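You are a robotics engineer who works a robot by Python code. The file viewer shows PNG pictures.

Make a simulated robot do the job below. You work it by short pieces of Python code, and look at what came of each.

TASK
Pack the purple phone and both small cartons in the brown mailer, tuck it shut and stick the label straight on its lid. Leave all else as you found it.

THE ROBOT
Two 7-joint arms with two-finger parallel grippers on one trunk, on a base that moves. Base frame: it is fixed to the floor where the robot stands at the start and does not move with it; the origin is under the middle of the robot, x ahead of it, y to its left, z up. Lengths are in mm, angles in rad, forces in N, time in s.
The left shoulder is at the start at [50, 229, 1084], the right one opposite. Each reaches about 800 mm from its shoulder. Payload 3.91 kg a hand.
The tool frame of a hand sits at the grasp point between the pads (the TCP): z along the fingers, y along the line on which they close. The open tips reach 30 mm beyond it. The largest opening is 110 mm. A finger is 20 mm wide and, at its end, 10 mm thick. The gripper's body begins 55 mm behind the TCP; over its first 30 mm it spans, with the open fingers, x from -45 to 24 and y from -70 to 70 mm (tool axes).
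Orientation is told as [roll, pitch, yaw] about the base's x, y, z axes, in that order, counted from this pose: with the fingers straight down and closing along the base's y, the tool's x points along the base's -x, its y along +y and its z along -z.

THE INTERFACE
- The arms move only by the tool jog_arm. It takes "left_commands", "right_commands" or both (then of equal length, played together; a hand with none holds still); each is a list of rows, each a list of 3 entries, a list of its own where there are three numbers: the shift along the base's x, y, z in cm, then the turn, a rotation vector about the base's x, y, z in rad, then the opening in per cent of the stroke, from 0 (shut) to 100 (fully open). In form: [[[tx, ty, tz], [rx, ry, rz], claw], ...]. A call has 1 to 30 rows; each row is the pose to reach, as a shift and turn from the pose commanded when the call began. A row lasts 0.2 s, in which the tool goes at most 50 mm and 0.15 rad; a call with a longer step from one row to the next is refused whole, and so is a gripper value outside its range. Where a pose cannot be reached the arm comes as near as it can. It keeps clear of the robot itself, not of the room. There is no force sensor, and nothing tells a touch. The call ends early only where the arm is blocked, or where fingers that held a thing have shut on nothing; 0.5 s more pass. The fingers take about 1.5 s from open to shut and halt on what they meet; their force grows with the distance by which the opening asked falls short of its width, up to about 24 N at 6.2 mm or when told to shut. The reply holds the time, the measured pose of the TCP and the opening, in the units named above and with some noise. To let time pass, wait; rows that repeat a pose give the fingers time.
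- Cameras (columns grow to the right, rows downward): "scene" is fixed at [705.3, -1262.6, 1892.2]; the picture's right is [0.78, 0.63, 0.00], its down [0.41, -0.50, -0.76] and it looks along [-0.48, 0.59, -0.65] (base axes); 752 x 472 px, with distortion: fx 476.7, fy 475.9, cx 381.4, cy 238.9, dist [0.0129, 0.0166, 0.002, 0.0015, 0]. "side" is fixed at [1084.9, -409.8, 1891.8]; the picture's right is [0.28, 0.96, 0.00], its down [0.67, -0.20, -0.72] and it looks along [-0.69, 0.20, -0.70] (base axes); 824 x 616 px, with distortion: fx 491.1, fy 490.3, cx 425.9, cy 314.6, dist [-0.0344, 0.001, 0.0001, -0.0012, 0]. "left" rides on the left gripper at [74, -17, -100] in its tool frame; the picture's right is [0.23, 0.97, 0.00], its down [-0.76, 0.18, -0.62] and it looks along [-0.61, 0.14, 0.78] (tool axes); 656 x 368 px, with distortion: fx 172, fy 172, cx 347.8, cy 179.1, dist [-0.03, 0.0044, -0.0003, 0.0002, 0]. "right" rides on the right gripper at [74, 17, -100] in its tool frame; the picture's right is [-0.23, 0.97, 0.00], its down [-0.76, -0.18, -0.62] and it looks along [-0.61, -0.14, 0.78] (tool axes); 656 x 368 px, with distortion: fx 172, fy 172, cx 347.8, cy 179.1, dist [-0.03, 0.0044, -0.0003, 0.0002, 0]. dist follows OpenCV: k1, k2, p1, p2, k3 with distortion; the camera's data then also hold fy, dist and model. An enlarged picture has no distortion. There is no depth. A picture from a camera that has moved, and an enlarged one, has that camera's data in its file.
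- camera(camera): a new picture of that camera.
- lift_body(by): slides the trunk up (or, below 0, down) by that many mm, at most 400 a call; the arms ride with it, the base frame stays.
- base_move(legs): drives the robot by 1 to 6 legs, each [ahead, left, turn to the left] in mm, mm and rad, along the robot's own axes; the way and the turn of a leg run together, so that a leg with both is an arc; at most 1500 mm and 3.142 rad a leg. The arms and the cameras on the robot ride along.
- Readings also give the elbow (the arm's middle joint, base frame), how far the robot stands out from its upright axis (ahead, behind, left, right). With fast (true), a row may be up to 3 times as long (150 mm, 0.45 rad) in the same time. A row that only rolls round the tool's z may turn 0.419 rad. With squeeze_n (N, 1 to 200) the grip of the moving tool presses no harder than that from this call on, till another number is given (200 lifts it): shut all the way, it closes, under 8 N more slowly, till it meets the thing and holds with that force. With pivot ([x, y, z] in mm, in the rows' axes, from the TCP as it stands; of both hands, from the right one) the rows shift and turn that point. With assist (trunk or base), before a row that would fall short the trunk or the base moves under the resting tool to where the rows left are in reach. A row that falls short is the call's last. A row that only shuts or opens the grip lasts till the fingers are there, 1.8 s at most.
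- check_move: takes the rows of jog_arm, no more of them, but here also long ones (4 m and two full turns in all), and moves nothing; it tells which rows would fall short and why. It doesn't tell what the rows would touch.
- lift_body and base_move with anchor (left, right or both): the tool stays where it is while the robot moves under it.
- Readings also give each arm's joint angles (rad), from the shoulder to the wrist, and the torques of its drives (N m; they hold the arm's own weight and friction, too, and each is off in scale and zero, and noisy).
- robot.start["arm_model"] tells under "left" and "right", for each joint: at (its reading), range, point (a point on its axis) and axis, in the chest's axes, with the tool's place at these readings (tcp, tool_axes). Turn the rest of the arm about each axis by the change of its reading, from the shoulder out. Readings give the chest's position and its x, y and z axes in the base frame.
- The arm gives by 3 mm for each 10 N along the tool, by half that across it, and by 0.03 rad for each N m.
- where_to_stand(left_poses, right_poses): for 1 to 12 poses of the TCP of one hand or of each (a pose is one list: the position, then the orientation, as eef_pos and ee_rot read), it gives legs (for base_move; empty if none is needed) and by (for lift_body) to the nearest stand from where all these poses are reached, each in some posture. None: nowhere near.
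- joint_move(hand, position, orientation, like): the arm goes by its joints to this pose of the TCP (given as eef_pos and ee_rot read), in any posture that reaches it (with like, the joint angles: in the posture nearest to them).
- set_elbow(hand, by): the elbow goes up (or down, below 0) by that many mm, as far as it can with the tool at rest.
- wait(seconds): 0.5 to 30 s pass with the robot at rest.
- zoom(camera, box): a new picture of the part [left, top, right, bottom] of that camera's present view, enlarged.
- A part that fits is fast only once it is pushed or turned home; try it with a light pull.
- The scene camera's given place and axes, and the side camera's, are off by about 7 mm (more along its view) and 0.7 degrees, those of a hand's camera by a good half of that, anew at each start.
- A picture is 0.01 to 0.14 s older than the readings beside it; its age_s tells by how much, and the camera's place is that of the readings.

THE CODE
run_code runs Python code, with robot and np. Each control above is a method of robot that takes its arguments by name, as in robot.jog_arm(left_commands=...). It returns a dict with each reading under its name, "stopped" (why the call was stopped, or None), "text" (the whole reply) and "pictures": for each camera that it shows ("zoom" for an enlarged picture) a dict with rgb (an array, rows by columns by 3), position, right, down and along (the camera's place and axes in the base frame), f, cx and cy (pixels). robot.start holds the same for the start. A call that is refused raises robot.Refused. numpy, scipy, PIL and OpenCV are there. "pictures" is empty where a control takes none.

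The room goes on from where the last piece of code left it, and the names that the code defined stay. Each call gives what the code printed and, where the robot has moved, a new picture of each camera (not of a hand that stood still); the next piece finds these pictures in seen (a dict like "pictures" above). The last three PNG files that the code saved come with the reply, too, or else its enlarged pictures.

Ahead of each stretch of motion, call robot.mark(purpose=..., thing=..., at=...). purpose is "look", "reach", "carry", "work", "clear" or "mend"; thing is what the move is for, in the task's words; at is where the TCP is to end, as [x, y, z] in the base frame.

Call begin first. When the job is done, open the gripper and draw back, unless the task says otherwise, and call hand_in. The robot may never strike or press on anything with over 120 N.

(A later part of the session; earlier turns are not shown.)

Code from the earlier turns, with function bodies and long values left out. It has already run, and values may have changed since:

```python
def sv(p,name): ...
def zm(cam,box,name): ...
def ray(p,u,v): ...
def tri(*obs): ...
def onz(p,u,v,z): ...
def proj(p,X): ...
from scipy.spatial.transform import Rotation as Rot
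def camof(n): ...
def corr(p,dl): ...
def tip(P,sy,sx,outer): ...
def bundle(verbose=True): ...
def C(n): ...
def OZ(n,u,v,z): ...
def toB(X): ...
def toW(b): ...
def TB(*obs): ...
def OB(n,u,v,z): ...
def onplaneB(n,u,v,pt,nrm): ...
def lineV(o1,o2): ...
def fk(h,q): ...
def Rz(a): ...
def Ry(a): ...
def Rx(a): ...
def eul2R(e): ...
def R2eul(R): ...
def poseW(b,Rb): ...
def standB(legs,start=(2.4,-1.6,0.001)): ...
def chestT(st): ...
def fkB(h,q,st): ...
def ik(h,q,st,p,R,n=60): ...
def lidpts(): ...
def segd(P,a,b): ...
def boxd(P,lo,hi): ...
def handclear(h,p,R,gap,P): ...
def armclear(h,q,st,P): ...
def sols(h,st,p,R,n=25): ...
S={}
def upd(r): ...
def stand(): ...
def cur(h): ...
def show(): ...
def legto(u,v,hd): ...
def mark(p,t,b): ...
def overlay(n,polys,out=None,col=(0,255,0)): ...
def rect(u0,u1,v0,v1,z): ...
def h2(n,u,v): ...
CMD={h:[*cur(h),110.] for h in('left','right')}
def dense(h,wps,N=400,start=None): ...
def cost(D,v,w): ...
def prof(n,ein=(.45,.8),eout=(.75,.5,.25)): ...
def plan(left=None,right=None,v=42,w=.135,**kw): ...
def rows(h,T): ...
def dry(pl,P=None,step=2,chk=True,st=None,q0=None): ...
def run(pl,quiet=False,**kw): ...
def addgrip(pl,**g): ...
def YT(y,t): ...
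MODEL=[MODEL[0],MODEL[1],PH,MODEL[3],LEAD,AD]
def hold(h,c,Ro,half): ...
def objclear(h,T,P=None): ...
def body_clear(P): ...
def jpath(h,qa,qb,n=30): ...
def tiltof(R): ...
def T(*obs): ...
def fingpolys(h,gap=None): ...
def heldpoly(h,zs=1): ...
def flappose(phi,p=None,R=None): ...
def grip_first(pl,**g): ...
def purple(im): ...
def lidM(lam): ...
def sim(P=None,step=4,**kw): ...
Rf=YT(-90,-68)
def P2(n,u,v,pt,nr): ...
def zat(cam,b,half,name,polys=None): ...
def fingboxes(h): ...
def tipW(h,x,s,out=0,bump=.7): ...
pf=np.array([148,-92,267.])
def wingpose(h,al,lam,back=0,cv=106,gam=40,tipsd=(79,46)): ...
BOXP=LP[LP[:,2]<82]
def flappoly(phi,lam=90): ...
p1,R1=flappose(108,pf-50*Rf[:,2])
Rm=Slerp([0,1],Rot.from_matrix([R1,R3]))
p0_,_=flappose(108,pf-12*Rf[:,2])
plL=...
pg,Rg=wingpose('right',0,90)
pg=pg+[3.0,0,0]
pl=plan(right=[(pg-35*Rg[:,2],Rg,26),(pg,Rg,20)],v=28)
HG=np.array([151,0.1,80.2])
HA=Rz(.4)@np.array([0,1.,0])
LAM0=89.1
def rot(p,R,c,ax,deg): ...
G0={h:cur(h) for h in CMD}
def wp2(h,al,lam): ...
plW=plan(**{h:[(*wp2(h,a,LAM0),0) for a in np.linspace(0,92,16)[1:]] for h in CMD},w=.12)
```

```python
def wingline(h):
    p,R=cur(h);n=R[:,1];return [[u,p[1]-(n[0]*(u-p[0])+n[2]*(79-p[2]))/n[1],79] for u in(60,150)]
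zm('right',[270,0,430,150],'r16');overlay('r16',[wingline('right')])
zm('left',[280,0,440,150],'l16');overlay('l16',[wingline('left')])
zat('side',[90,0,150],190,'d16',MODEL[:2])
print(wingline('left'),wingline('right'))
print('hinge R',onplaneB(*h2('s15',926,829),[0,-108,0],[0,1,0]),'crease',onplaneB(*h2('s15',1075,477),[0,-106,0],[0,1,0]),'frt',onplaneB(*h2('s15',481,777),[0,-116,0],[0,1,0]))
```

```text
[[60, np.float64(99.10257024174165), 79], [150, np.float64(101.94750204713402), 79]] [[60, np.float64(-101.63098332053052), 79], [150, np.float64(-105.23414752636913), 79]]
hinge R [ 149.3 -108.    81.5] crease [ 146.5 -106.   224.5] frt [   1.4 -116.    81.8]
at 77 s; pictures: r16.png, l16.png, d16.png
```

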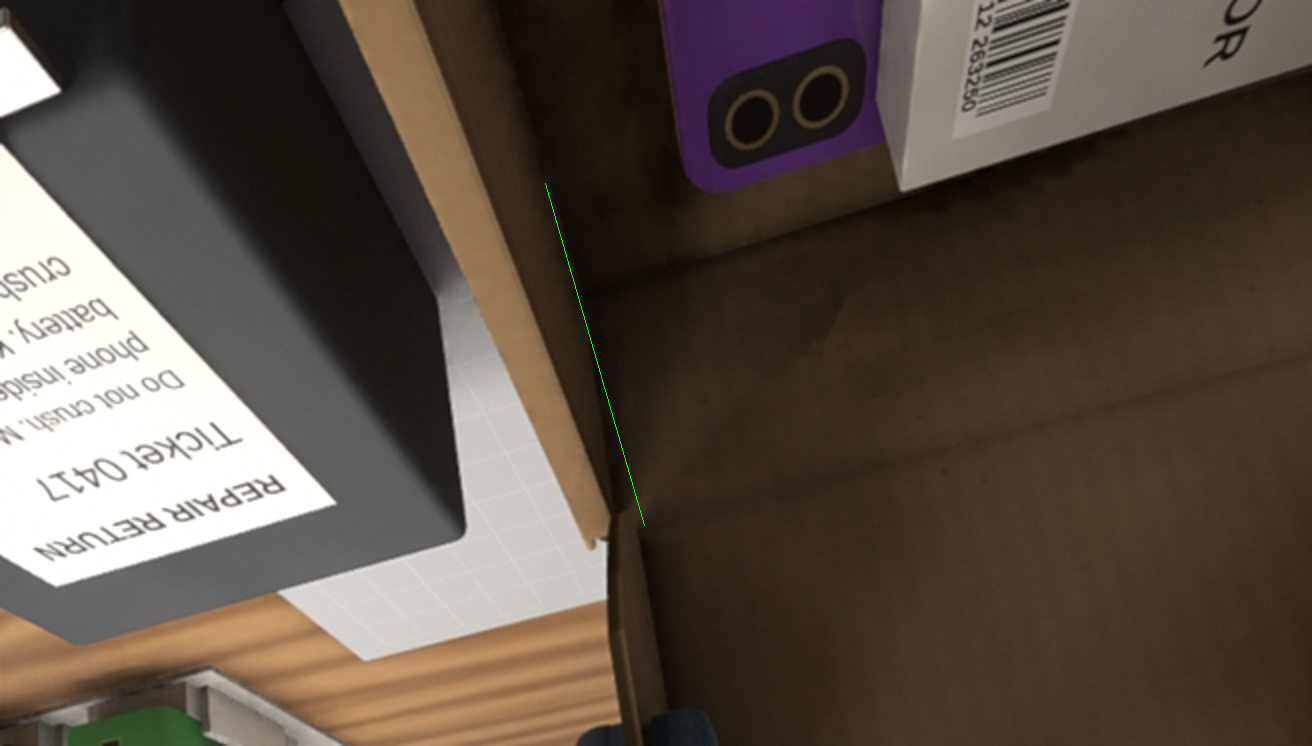

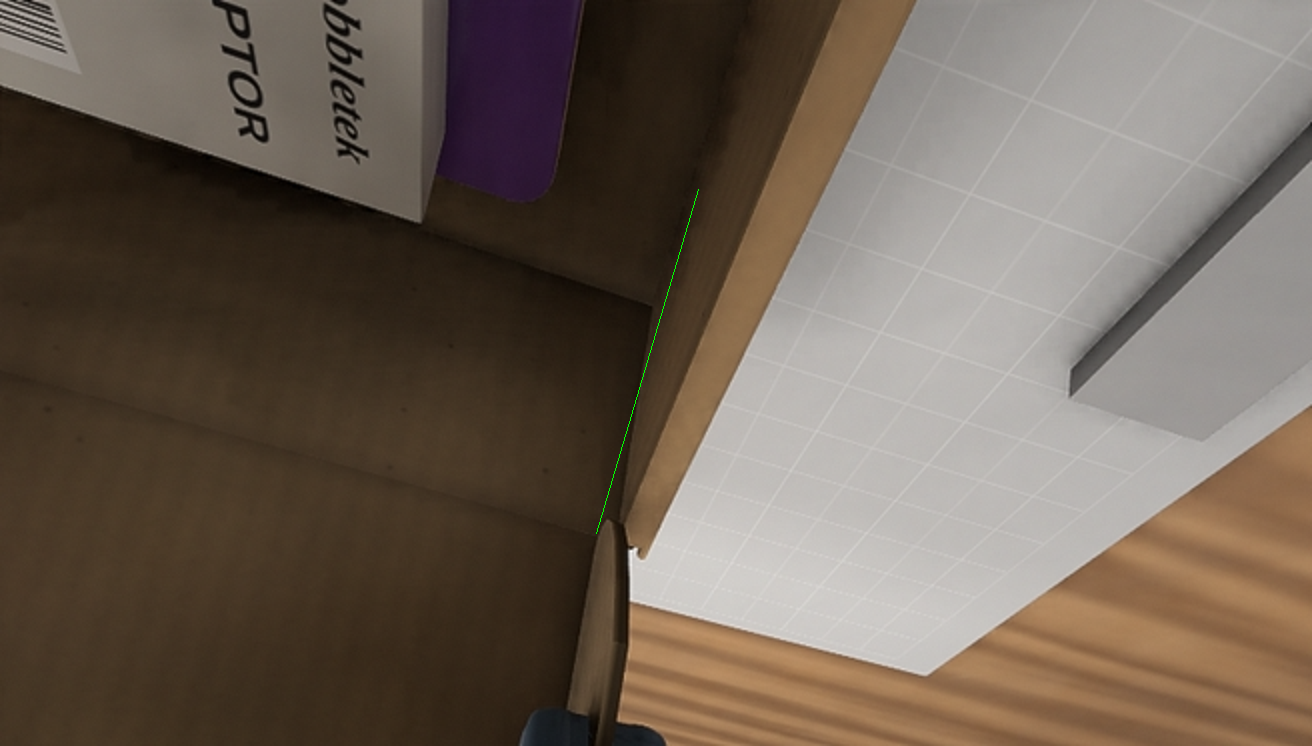

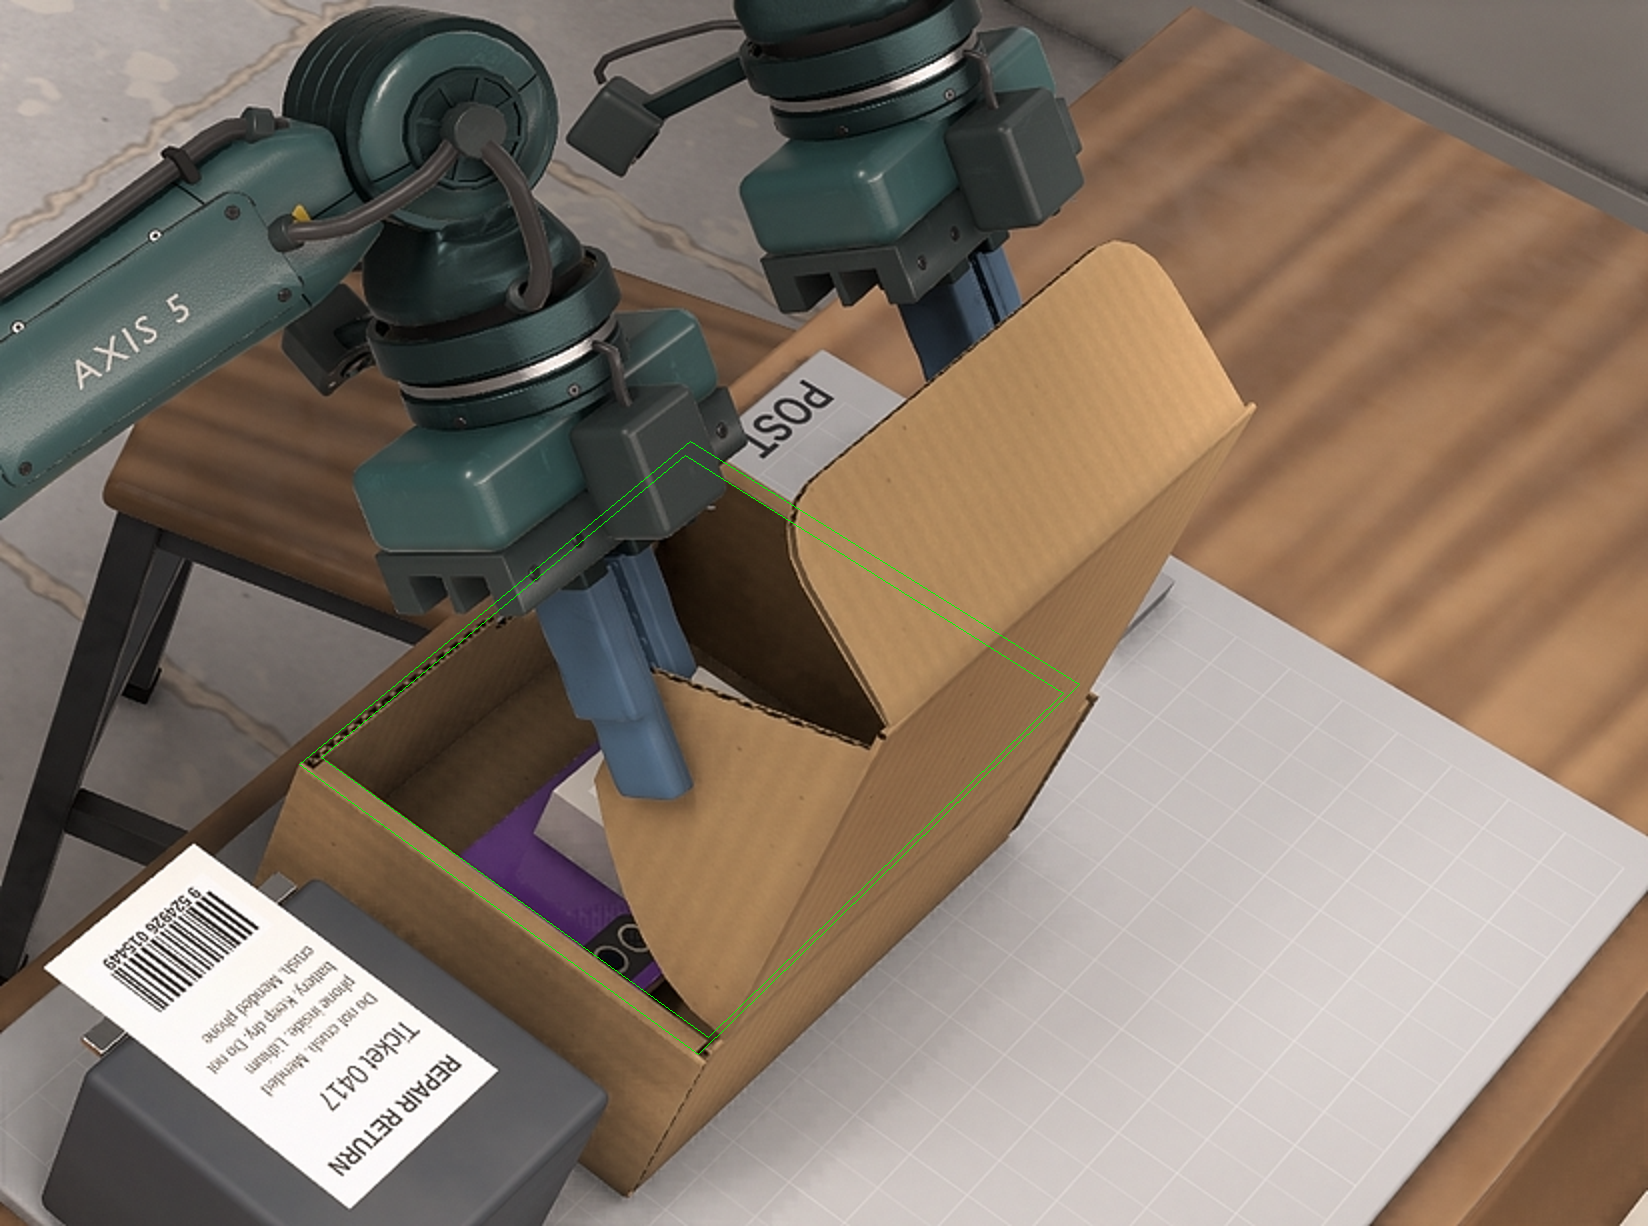

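```python
a=OB(*h2('d16',627,1195),2.5)-OB('d_lab',690,359,2);b=OB(*h2('d16',1096,696),80.5)-OB('d_lidlow',748,64,80);print(a,b)
yaw=np.degrees(np.arctan2(a[0]-b[0],230));HG=np.array([148.2+(a[0]+b[0])/2,(a[1]+b[1])/2,80.8]);HA=Rz(yaw)@np.array([0,1.,0]);print(yaw,HG)
for h in CMD: CMD[h]=[*cur(h),0]
G1={h:cur(h) for h in CMD}
def lp2(h,lam): return rot(*G1[h],HG,HA,-(89-lam))
plV=plan(**{h:[(*lp2(h,a),0) for a in np.linspace(89,42,12)[1:]] for h in CMD},w=.085)
dry(plV,P=BOXP+[2.5,0,0],step=6)
mark('work','lid of the mailer',lp2('right',42)[0])
run(plV)
zat('scene',[70,0,120],170,'s17')
zat('side',[70,0,120],190,'d17',MODEL[:2])
zm('right',[150,0,560,230],'r17');
```

```text
[ 0.7 -1.1  0.5] [ 4.9 -1.2  0.5]
-1.0461544833303718 [151.    -1.15  80.8 ]
left 12 rows
  5 [ 45 102 141] q [ 1.13  0.65 -1.61  2.21 -0.05 -1.57  1.64] e0 el [-144  400  236] arm 152 {'body': 59, 'wrist': 81, 'cam': 74, 'fing': 40}
  11 [ 31 102  97] q [ 0.97  0.6  -1.83  2.05 -0.69 -1.61  1.87] e0 el [-162  388  192] arm 125 {'body': 22, 'wrist': 46, 'cam': 65, 'fing': 6}
right 12 rows
  5 [  45 -103  144] q [ 0.77  0.59 -1.23  2.21 -0.19 -1.56  1.32] e0 el [-188 -387  160] arm 154 {'body': 62, 'wrist': 83, 'cam': 75, 'fing': 43}
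  11 [  29 -102  101] q [ 0.62  0.61 -1.44  2.06 -0.85 -1.43  1.62] e0 el [-223 -391  132] arm 128 {'body': 23, 'wrist': 49, 'cam': 66, 'fing': 10}
every row is in reach
t 79.5 stopped None stand [-4.294e+02  4.000e-01 -1.000e-01  3.460e+02]
left [ 30.1 103.4  96.1] z [ 0.999  0.009 -0.032] x [-0.031 -0.045 -0.998] gap 2.4 elbow [-160.7  387.7  189.1] 
   q [0.969, 0.6, -1.827, 2.044, -0.696, -1.609, 1.871] tq [11.6, 1.01, 4.55, 2.72, -0.43, -0.35, 0.47]
right [  28.6 -103.1  100.9] z [ 0.999 -0.017 -0.032] x [-0.032  0.016 -0.999] gap 2.6 elbow [-228.5 -392.7  133. ] 
   q [0.613, 0.621, -1.429, 2.054, -0.857, -1.405, 1.618] tq [10.54, -0.26, 4.55, 3.47, -0.67, 0.26, 0.1]
left err [-0.5  1.6 -1.3] [-0.1 -0.3  0.2]
right err [-0.4 -0.7 -0.4] [-0.3 -0.1  0.5]
at 80 s; pictures: scene, right, left, side, s17.png, d17.png, r17.png
```

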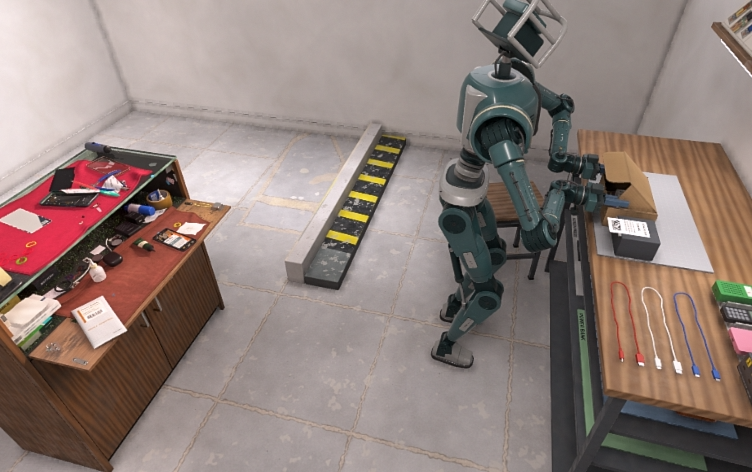

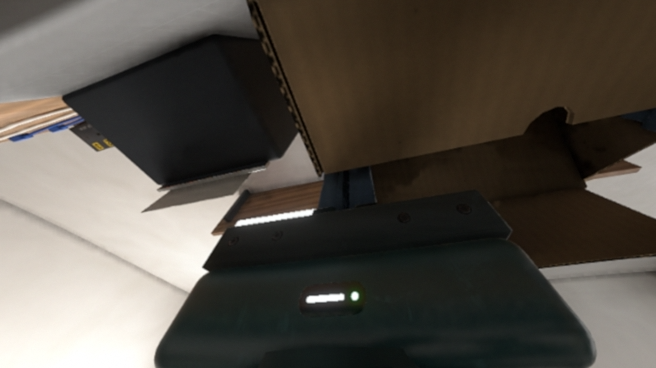

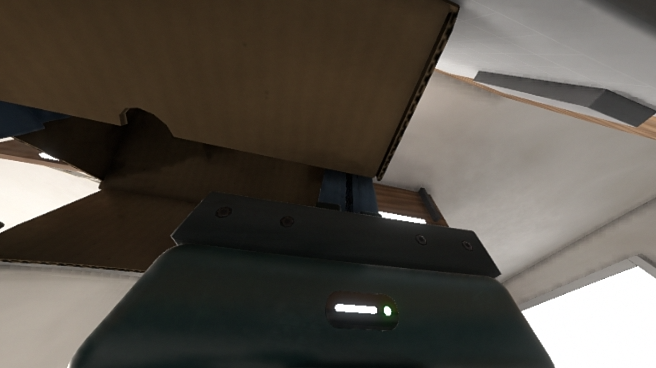

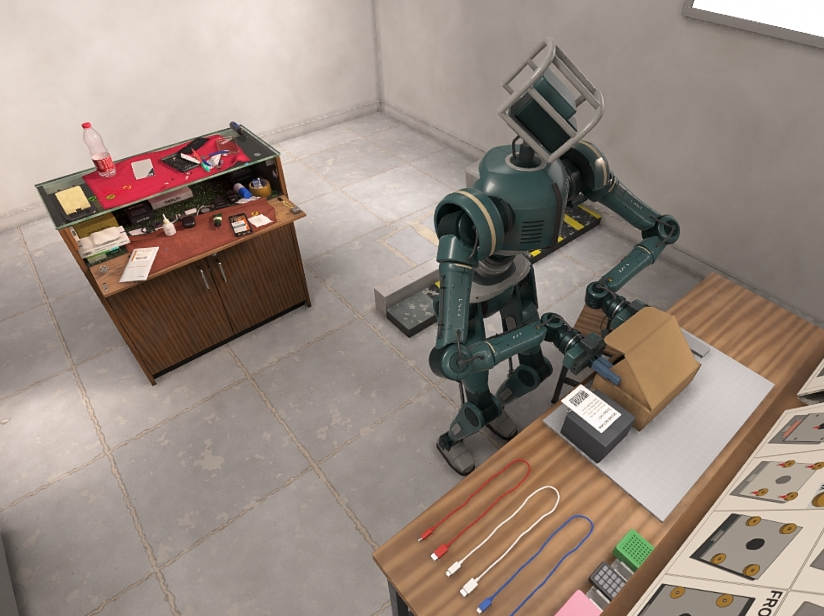

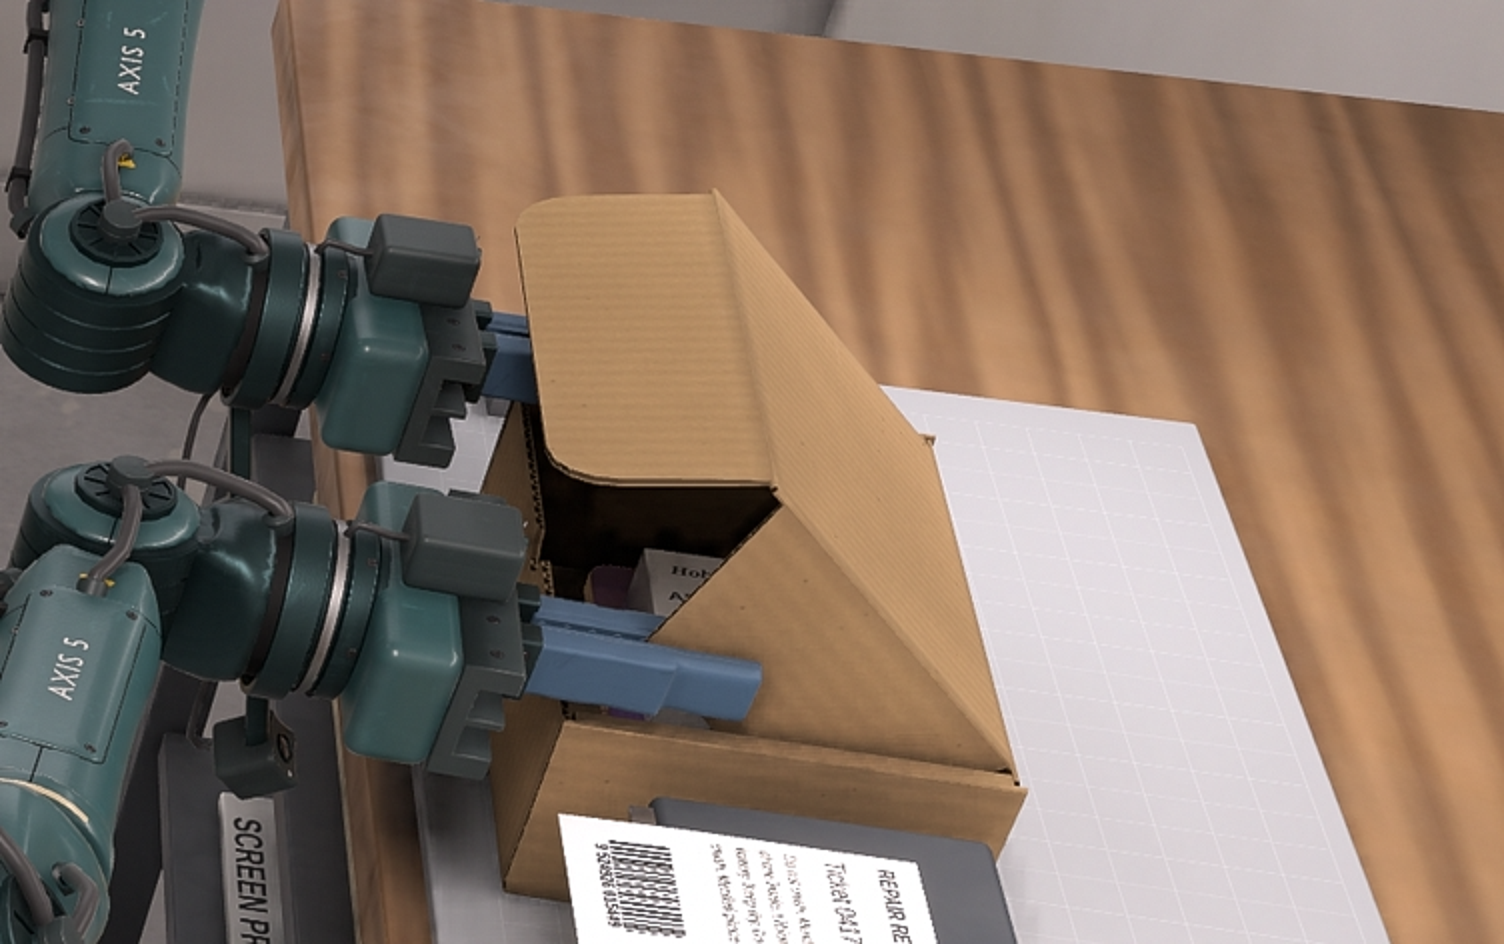

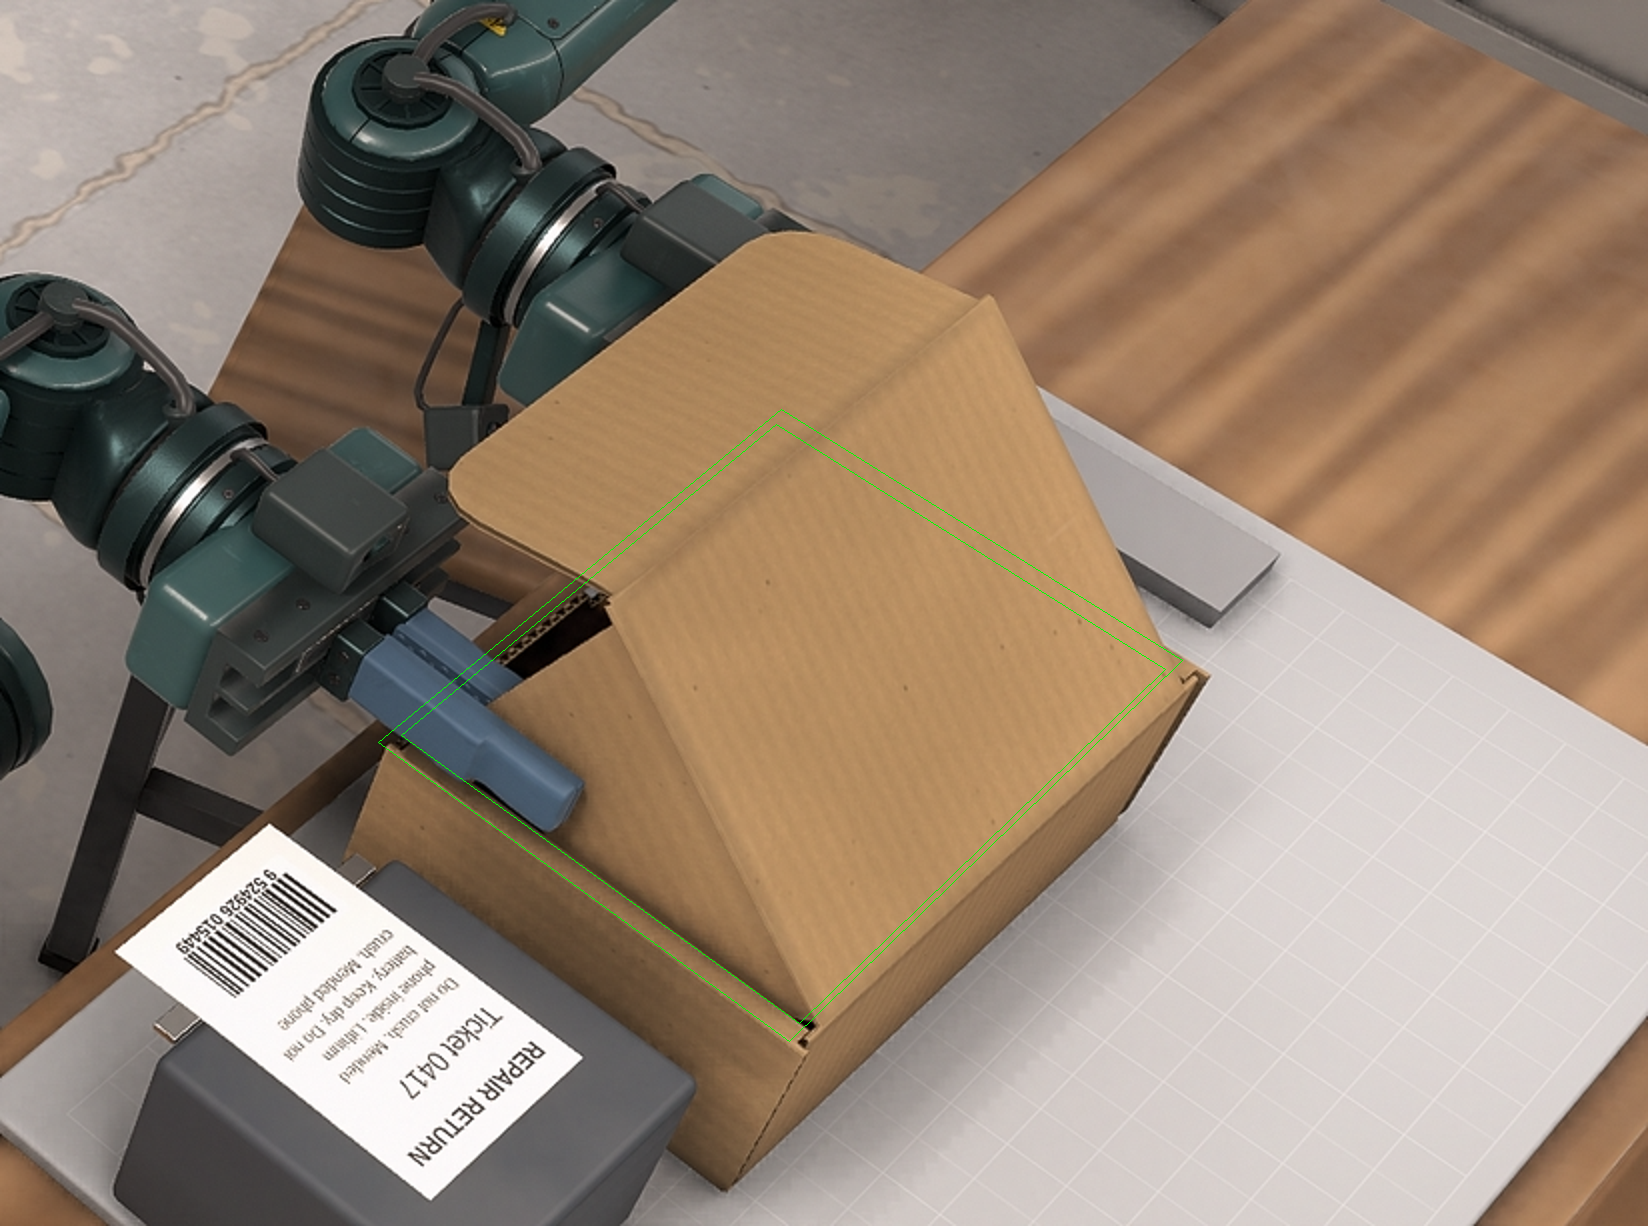

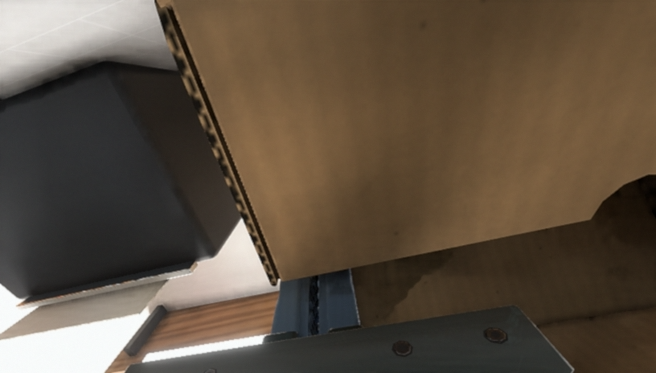

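```python
cR=TB(h2('s17',774,489),h2('d17',607,602));cL=TB(h2('s17',714,192),h2('d17',989,299));hR=TB(h2('s17',1017,784),h2('d17',803,1043));hL=TB(h2('s17',932,439),h2('d17',1196,678))
print(cR,cL,hR,hL,'frt',TB(h2('s17',566,723),h2('d17',388,748)),'flap tip',onplaneB(*h2('s17',530,320),[0,0,0],[0,1,0]))
print('brb',OB(*h2('d17',726,1191),2),'frb',OB(*h2('s17',506,890),2))
HG=(hR[0]+hL[0])/2;HA=hL[0]-hR[0];HA[2]=0;HA/=np.linalg.norm(HA);cc=(cR[0]+cL[0])/2;print(HG,HA,cc,np.degrees(np.arctan2(cc[2]-HG[2],HG[0]-cc[0])),np.linalg.norm(cc-HG))
def bx(u,v,z): return HG+u*np.cross(HA,[0,0,1])+v*HA+np.array([0,0,z])
def lidpt(s,v,lam,n=1.4):
    a=np.radians(lam);return bx(-s*np.cos(a)+n*np.sin(a),v,s*np.sin(a)+n*np.cos(a))
Rt=YT(0,25)
def lpress(lam,n=1.4,s=126): return lidpt(s,55,lam,n)-Rt@np.array([10,0,30.])
pl_,Rl_=CMD['left'][:2];CMD['left'][2]=24
plM=plan(left=[(pl_+[-48,3,3],Rl_,24),([-28,135,125],YT(0,76),14),([-5,135,190],YT(0,50),0),([35,85,222],YT(0,28),0),(lpress(42,12),Rt,0),(lpress(42,2.4),Rt,0)],eout=(.7,.45,.25,.12))
def cloud(lam,phi):
    P=[lidpt(s,v,lam,1.4) for s in np.linspace(0,145,20) for v in np.linspace(-107,107,28)]
    P+=[lidpt(145+r*np.cos(np.radians(phi)),v,lam,-r*np.sin(np.radians(phi))) for r in np.linspace(0,68,10) for v in np.linspace(-102,102,28)]
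    P+=[lidpt(s,v,lam,-d) for v in(-106.5,106.5) for d in np.linspace(0,64,9) for s in np.linspace(d,138-.36*d,12)]
    return np.vstack([P,BOXP+[3,0,0]])
dry(plM,P=cloud(42,52),step=1)
zm('right',[120,130,300,230],'r18')
zm('right',[500,80,656,220],'r19')
```

```text
(array([  43.2, -103.7,  177.2]), [0.1, 0.1]) (array([ 47.2, 105. , 176.8]), [0.0, 0.0]) (array([ 151. , -114.3,   80.5]), [0.2, 0.2]) (array([154.9, 110.4,  82.3]), [0.4, 0.4]) frt (array([   3.5, -116.4,   80.4]), [0.1, 0.1]) flap tip [-24.9   0.  171.9]
brb [ 153.  -114.4    2. ] frb [   5.7 -111.2    2. ]
[152.95  -1.95  81.4 ] [0.01735386 0.99984941 0.        ] [ 45.2    0.65 177.  ] 41.580688037259094 144.07006108140578
left 14 rows
  0 [ 12 102  98] q [ 0.95  0.61 -1.85  2.1  -0.72 -1.66  1.85] e0 el [-166  390  187] arm 129 {'body': 28, 'wrist': 60, 'cam': 83, 'fing': 6}
  1 [-19 106 101] q [ 0.92  0.62 -1.88  2.18 -0.78 -1.73  1.82] e0 el [-173  394  182] arm 156 {'body': 54, 'wrist': 85, 'cam': 114, 'fing': 9}
  2 [-27 128 116] q [ 0.97  0.73 -1.85  2.33 -0.62 -1.7   1.75] e0 el [-182  422  203] arm 158 {'body': 53, 'wrist': 83, 'cam': 121, 'fing': 21}
  3 [-28 135 132] q [ 1.02  0.78 -1.77  2.43 -0.4  -1.69  1.68] e0 el [-181  433  220] arm 155 {'body': 47, 'wrist': 78, 'cam': 113, 'fing': 28}
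  4 [-23 135 151] q [ 1.09  0.79 -1.65  2.48 -0.12 -1.7   1.62] e0 el [-173  435  237] arm 151 {'body': 45, 'wrist': 73, 'cam': 104, 'fing': 14}
  5 [-15 135 171] q [ 1.17  0.79 -1.52  2.48  0.19 -1.7   1.56] e0 el [-165  435  256] arm 153 {'body': 47, 'wrist': 74, 'cam': 100, 'fing': 15}
  6 [ -6 135 188] q [ 1.24  0.78 -1.4   2.44  0.47 -1.7   1.5 ] e0 el [-157  434  273] arm 159 {'body': 52, 'wrist': 81, 'cam': 100, 'fing': 18}
  7 [  3 129 202] q [ 1.3   0.74 -1.32  2.36  0.71 -1.71  1.45] e0 el [-145  425  286] arm 167 {'body': 61, 'wrist': 90, 'cam': 102, 'fing': 12}
  8 [ 14 114 213] q [ 1.35  0.66 -1.26  2.23  0.9  -1.75  1.4 ] e0 el [-127  404  296] arm 175 {'body': 74, 'wrist': 100, 'cam': 107, 'fing': 8}
  9 [ 32  88 222] q [ 1.39  0.54 -1.23  2.04  1.04 -1.78  1.35] e0 el [-107  373  304] arm 176 {'body': 84, 'wrist': 111, 'cam': 111, 'fing': 13}
  10 [ 51  68 218] q [ 1.4   0.46 -1.24  1.91  1.05 -1.76  1.31] e0 el [-96 350 304] arm 166 {'body': 78, 'wrist': 105, 'cam': 102, 'fing': 10}
  11 [ 63  56 210] q [ 1.4   0.42 -1.26  1.84  1.04 -1.74  1.29] e0 el [-91 337 302] arm 157 {'body': 70, 'wrist': 95, 'cam': 92, 'fing': 12}
  12 [ 62  55 202] q [ 1.39  0.41 -1.27  1.84  1.03 -1.73  1.29] e0 el [-91 336 298] arm 151 {'body': 62, 'wrist': 88, 'cam': 85, 'fing': 6}
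  13 [ 58  55 199] q [ 1.38  0.42 -1.27  1.85  1.02 -1.73  1.3 ] e0 el [-92 337 296] arm 148 {'body': 59, 'wrist': 86, 'cam': 83, 'fing': 2}
every row is in reach
at 80 s; pictures: scene, side, r18.png, r19.png
```

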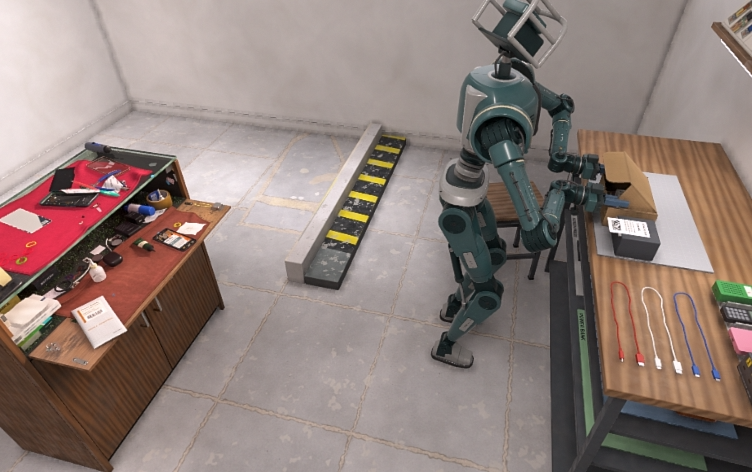

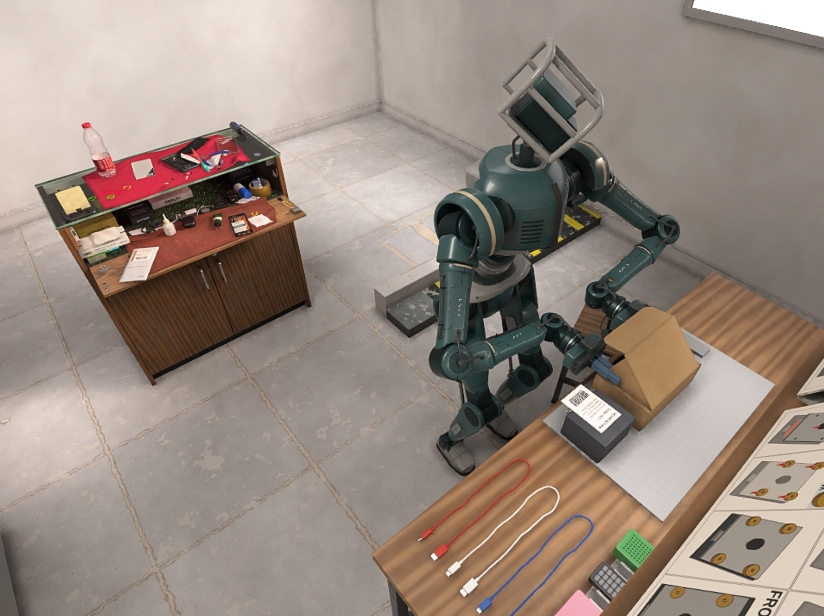

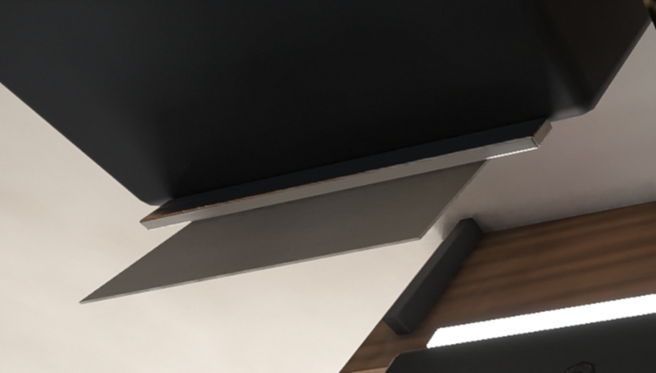

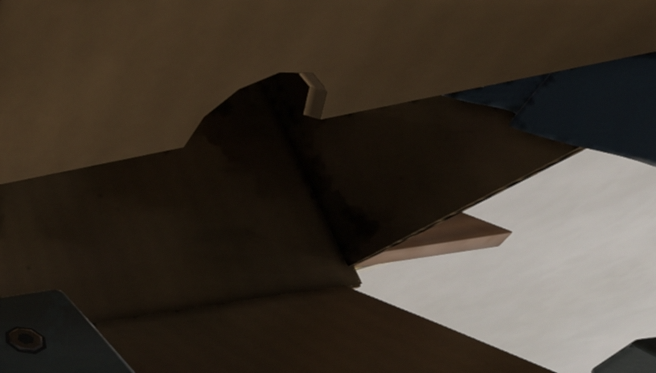

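```python
HG=np.array([153,-1.2,80.5])
CMD['left'][2]=22
plM=plan(left=[(pl_+[-46,4,3],Rl_,22),([-18,142,122],YT(0,78),14),([5,145,192],YT(0,50),0),([42,95,228],YT(0,28),0),(lpress(42,13),Rt,0),(lpress(42,2.6),Rt,0)],eout=(.7,.45,.25,.12))
t=robot.check_move(left_commands=rows('left',plM['left']))['text'];print(t,[int(min(handclear('left',p,R,g,cloud(42,48)).values())) for p,R,g in plM['left']])
assert 'every row' in t
mark('clear','left wing of the mailer lid',pl_+[-46,4,3])
run({'left':[[pl_,Rl_,22]]},quiet=True);assert S['left_finger_gap']>17
mark('reach','lid of the mailer',lpress(42,2.6))
run(plM)
zat('scene',[70,0,120],170,'s20',[[lidpt(144.6,-105,42,0),lidpt(144.6,105,42,0)]])
zat('side',[70,0,120],190,'d20',[[lidpt(144.6,-105,42,0),lidpt(144.6,105,42,0)],[bx(0,-115,0),bx(0,115,0)]])
```

```text
every row is in reach [6, 11, 17, 24, 22, 25, 27, 21, 14, 18, 16, 13, 6, 2]
t 83.4 stopped None stand [-4.295e+02  5.000e-01 -1.000e-01  3.465e+02]
left [ 57.8  56.9 197.4] z [ 0.421 -0.    -0.907] x [-0.907 -0.008 -0.421] gap 0.0 elbow [-90.7 344.8 307.4] 
   q [1.419, 0.436, -1.326, 1.859, 1.054, -1.688, 1.333] tq [17.99, 0.18, 7.38, 0.9, -0.37, 0.03, 0.18]
right [  28.2 -102.7  101.2] z [ 0.999 -0.019 -0.034] x [-0.034  0.019 -0.999] gap 2.5 elbow [-225.2 -391.5  131.3] 
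   q [0.611, 0.616, -1.428, 2.054, -0.853, -1.41, 1.616] tq [10.18, -0.53, 3.86, 3.71, -0.71, 0.35, -0.01]
left err [-0.7  1.5 -0.8] [-0.2  0.1  0.4]
at 83 s; pictures: scene, left, side, s20.png, d20.png
```

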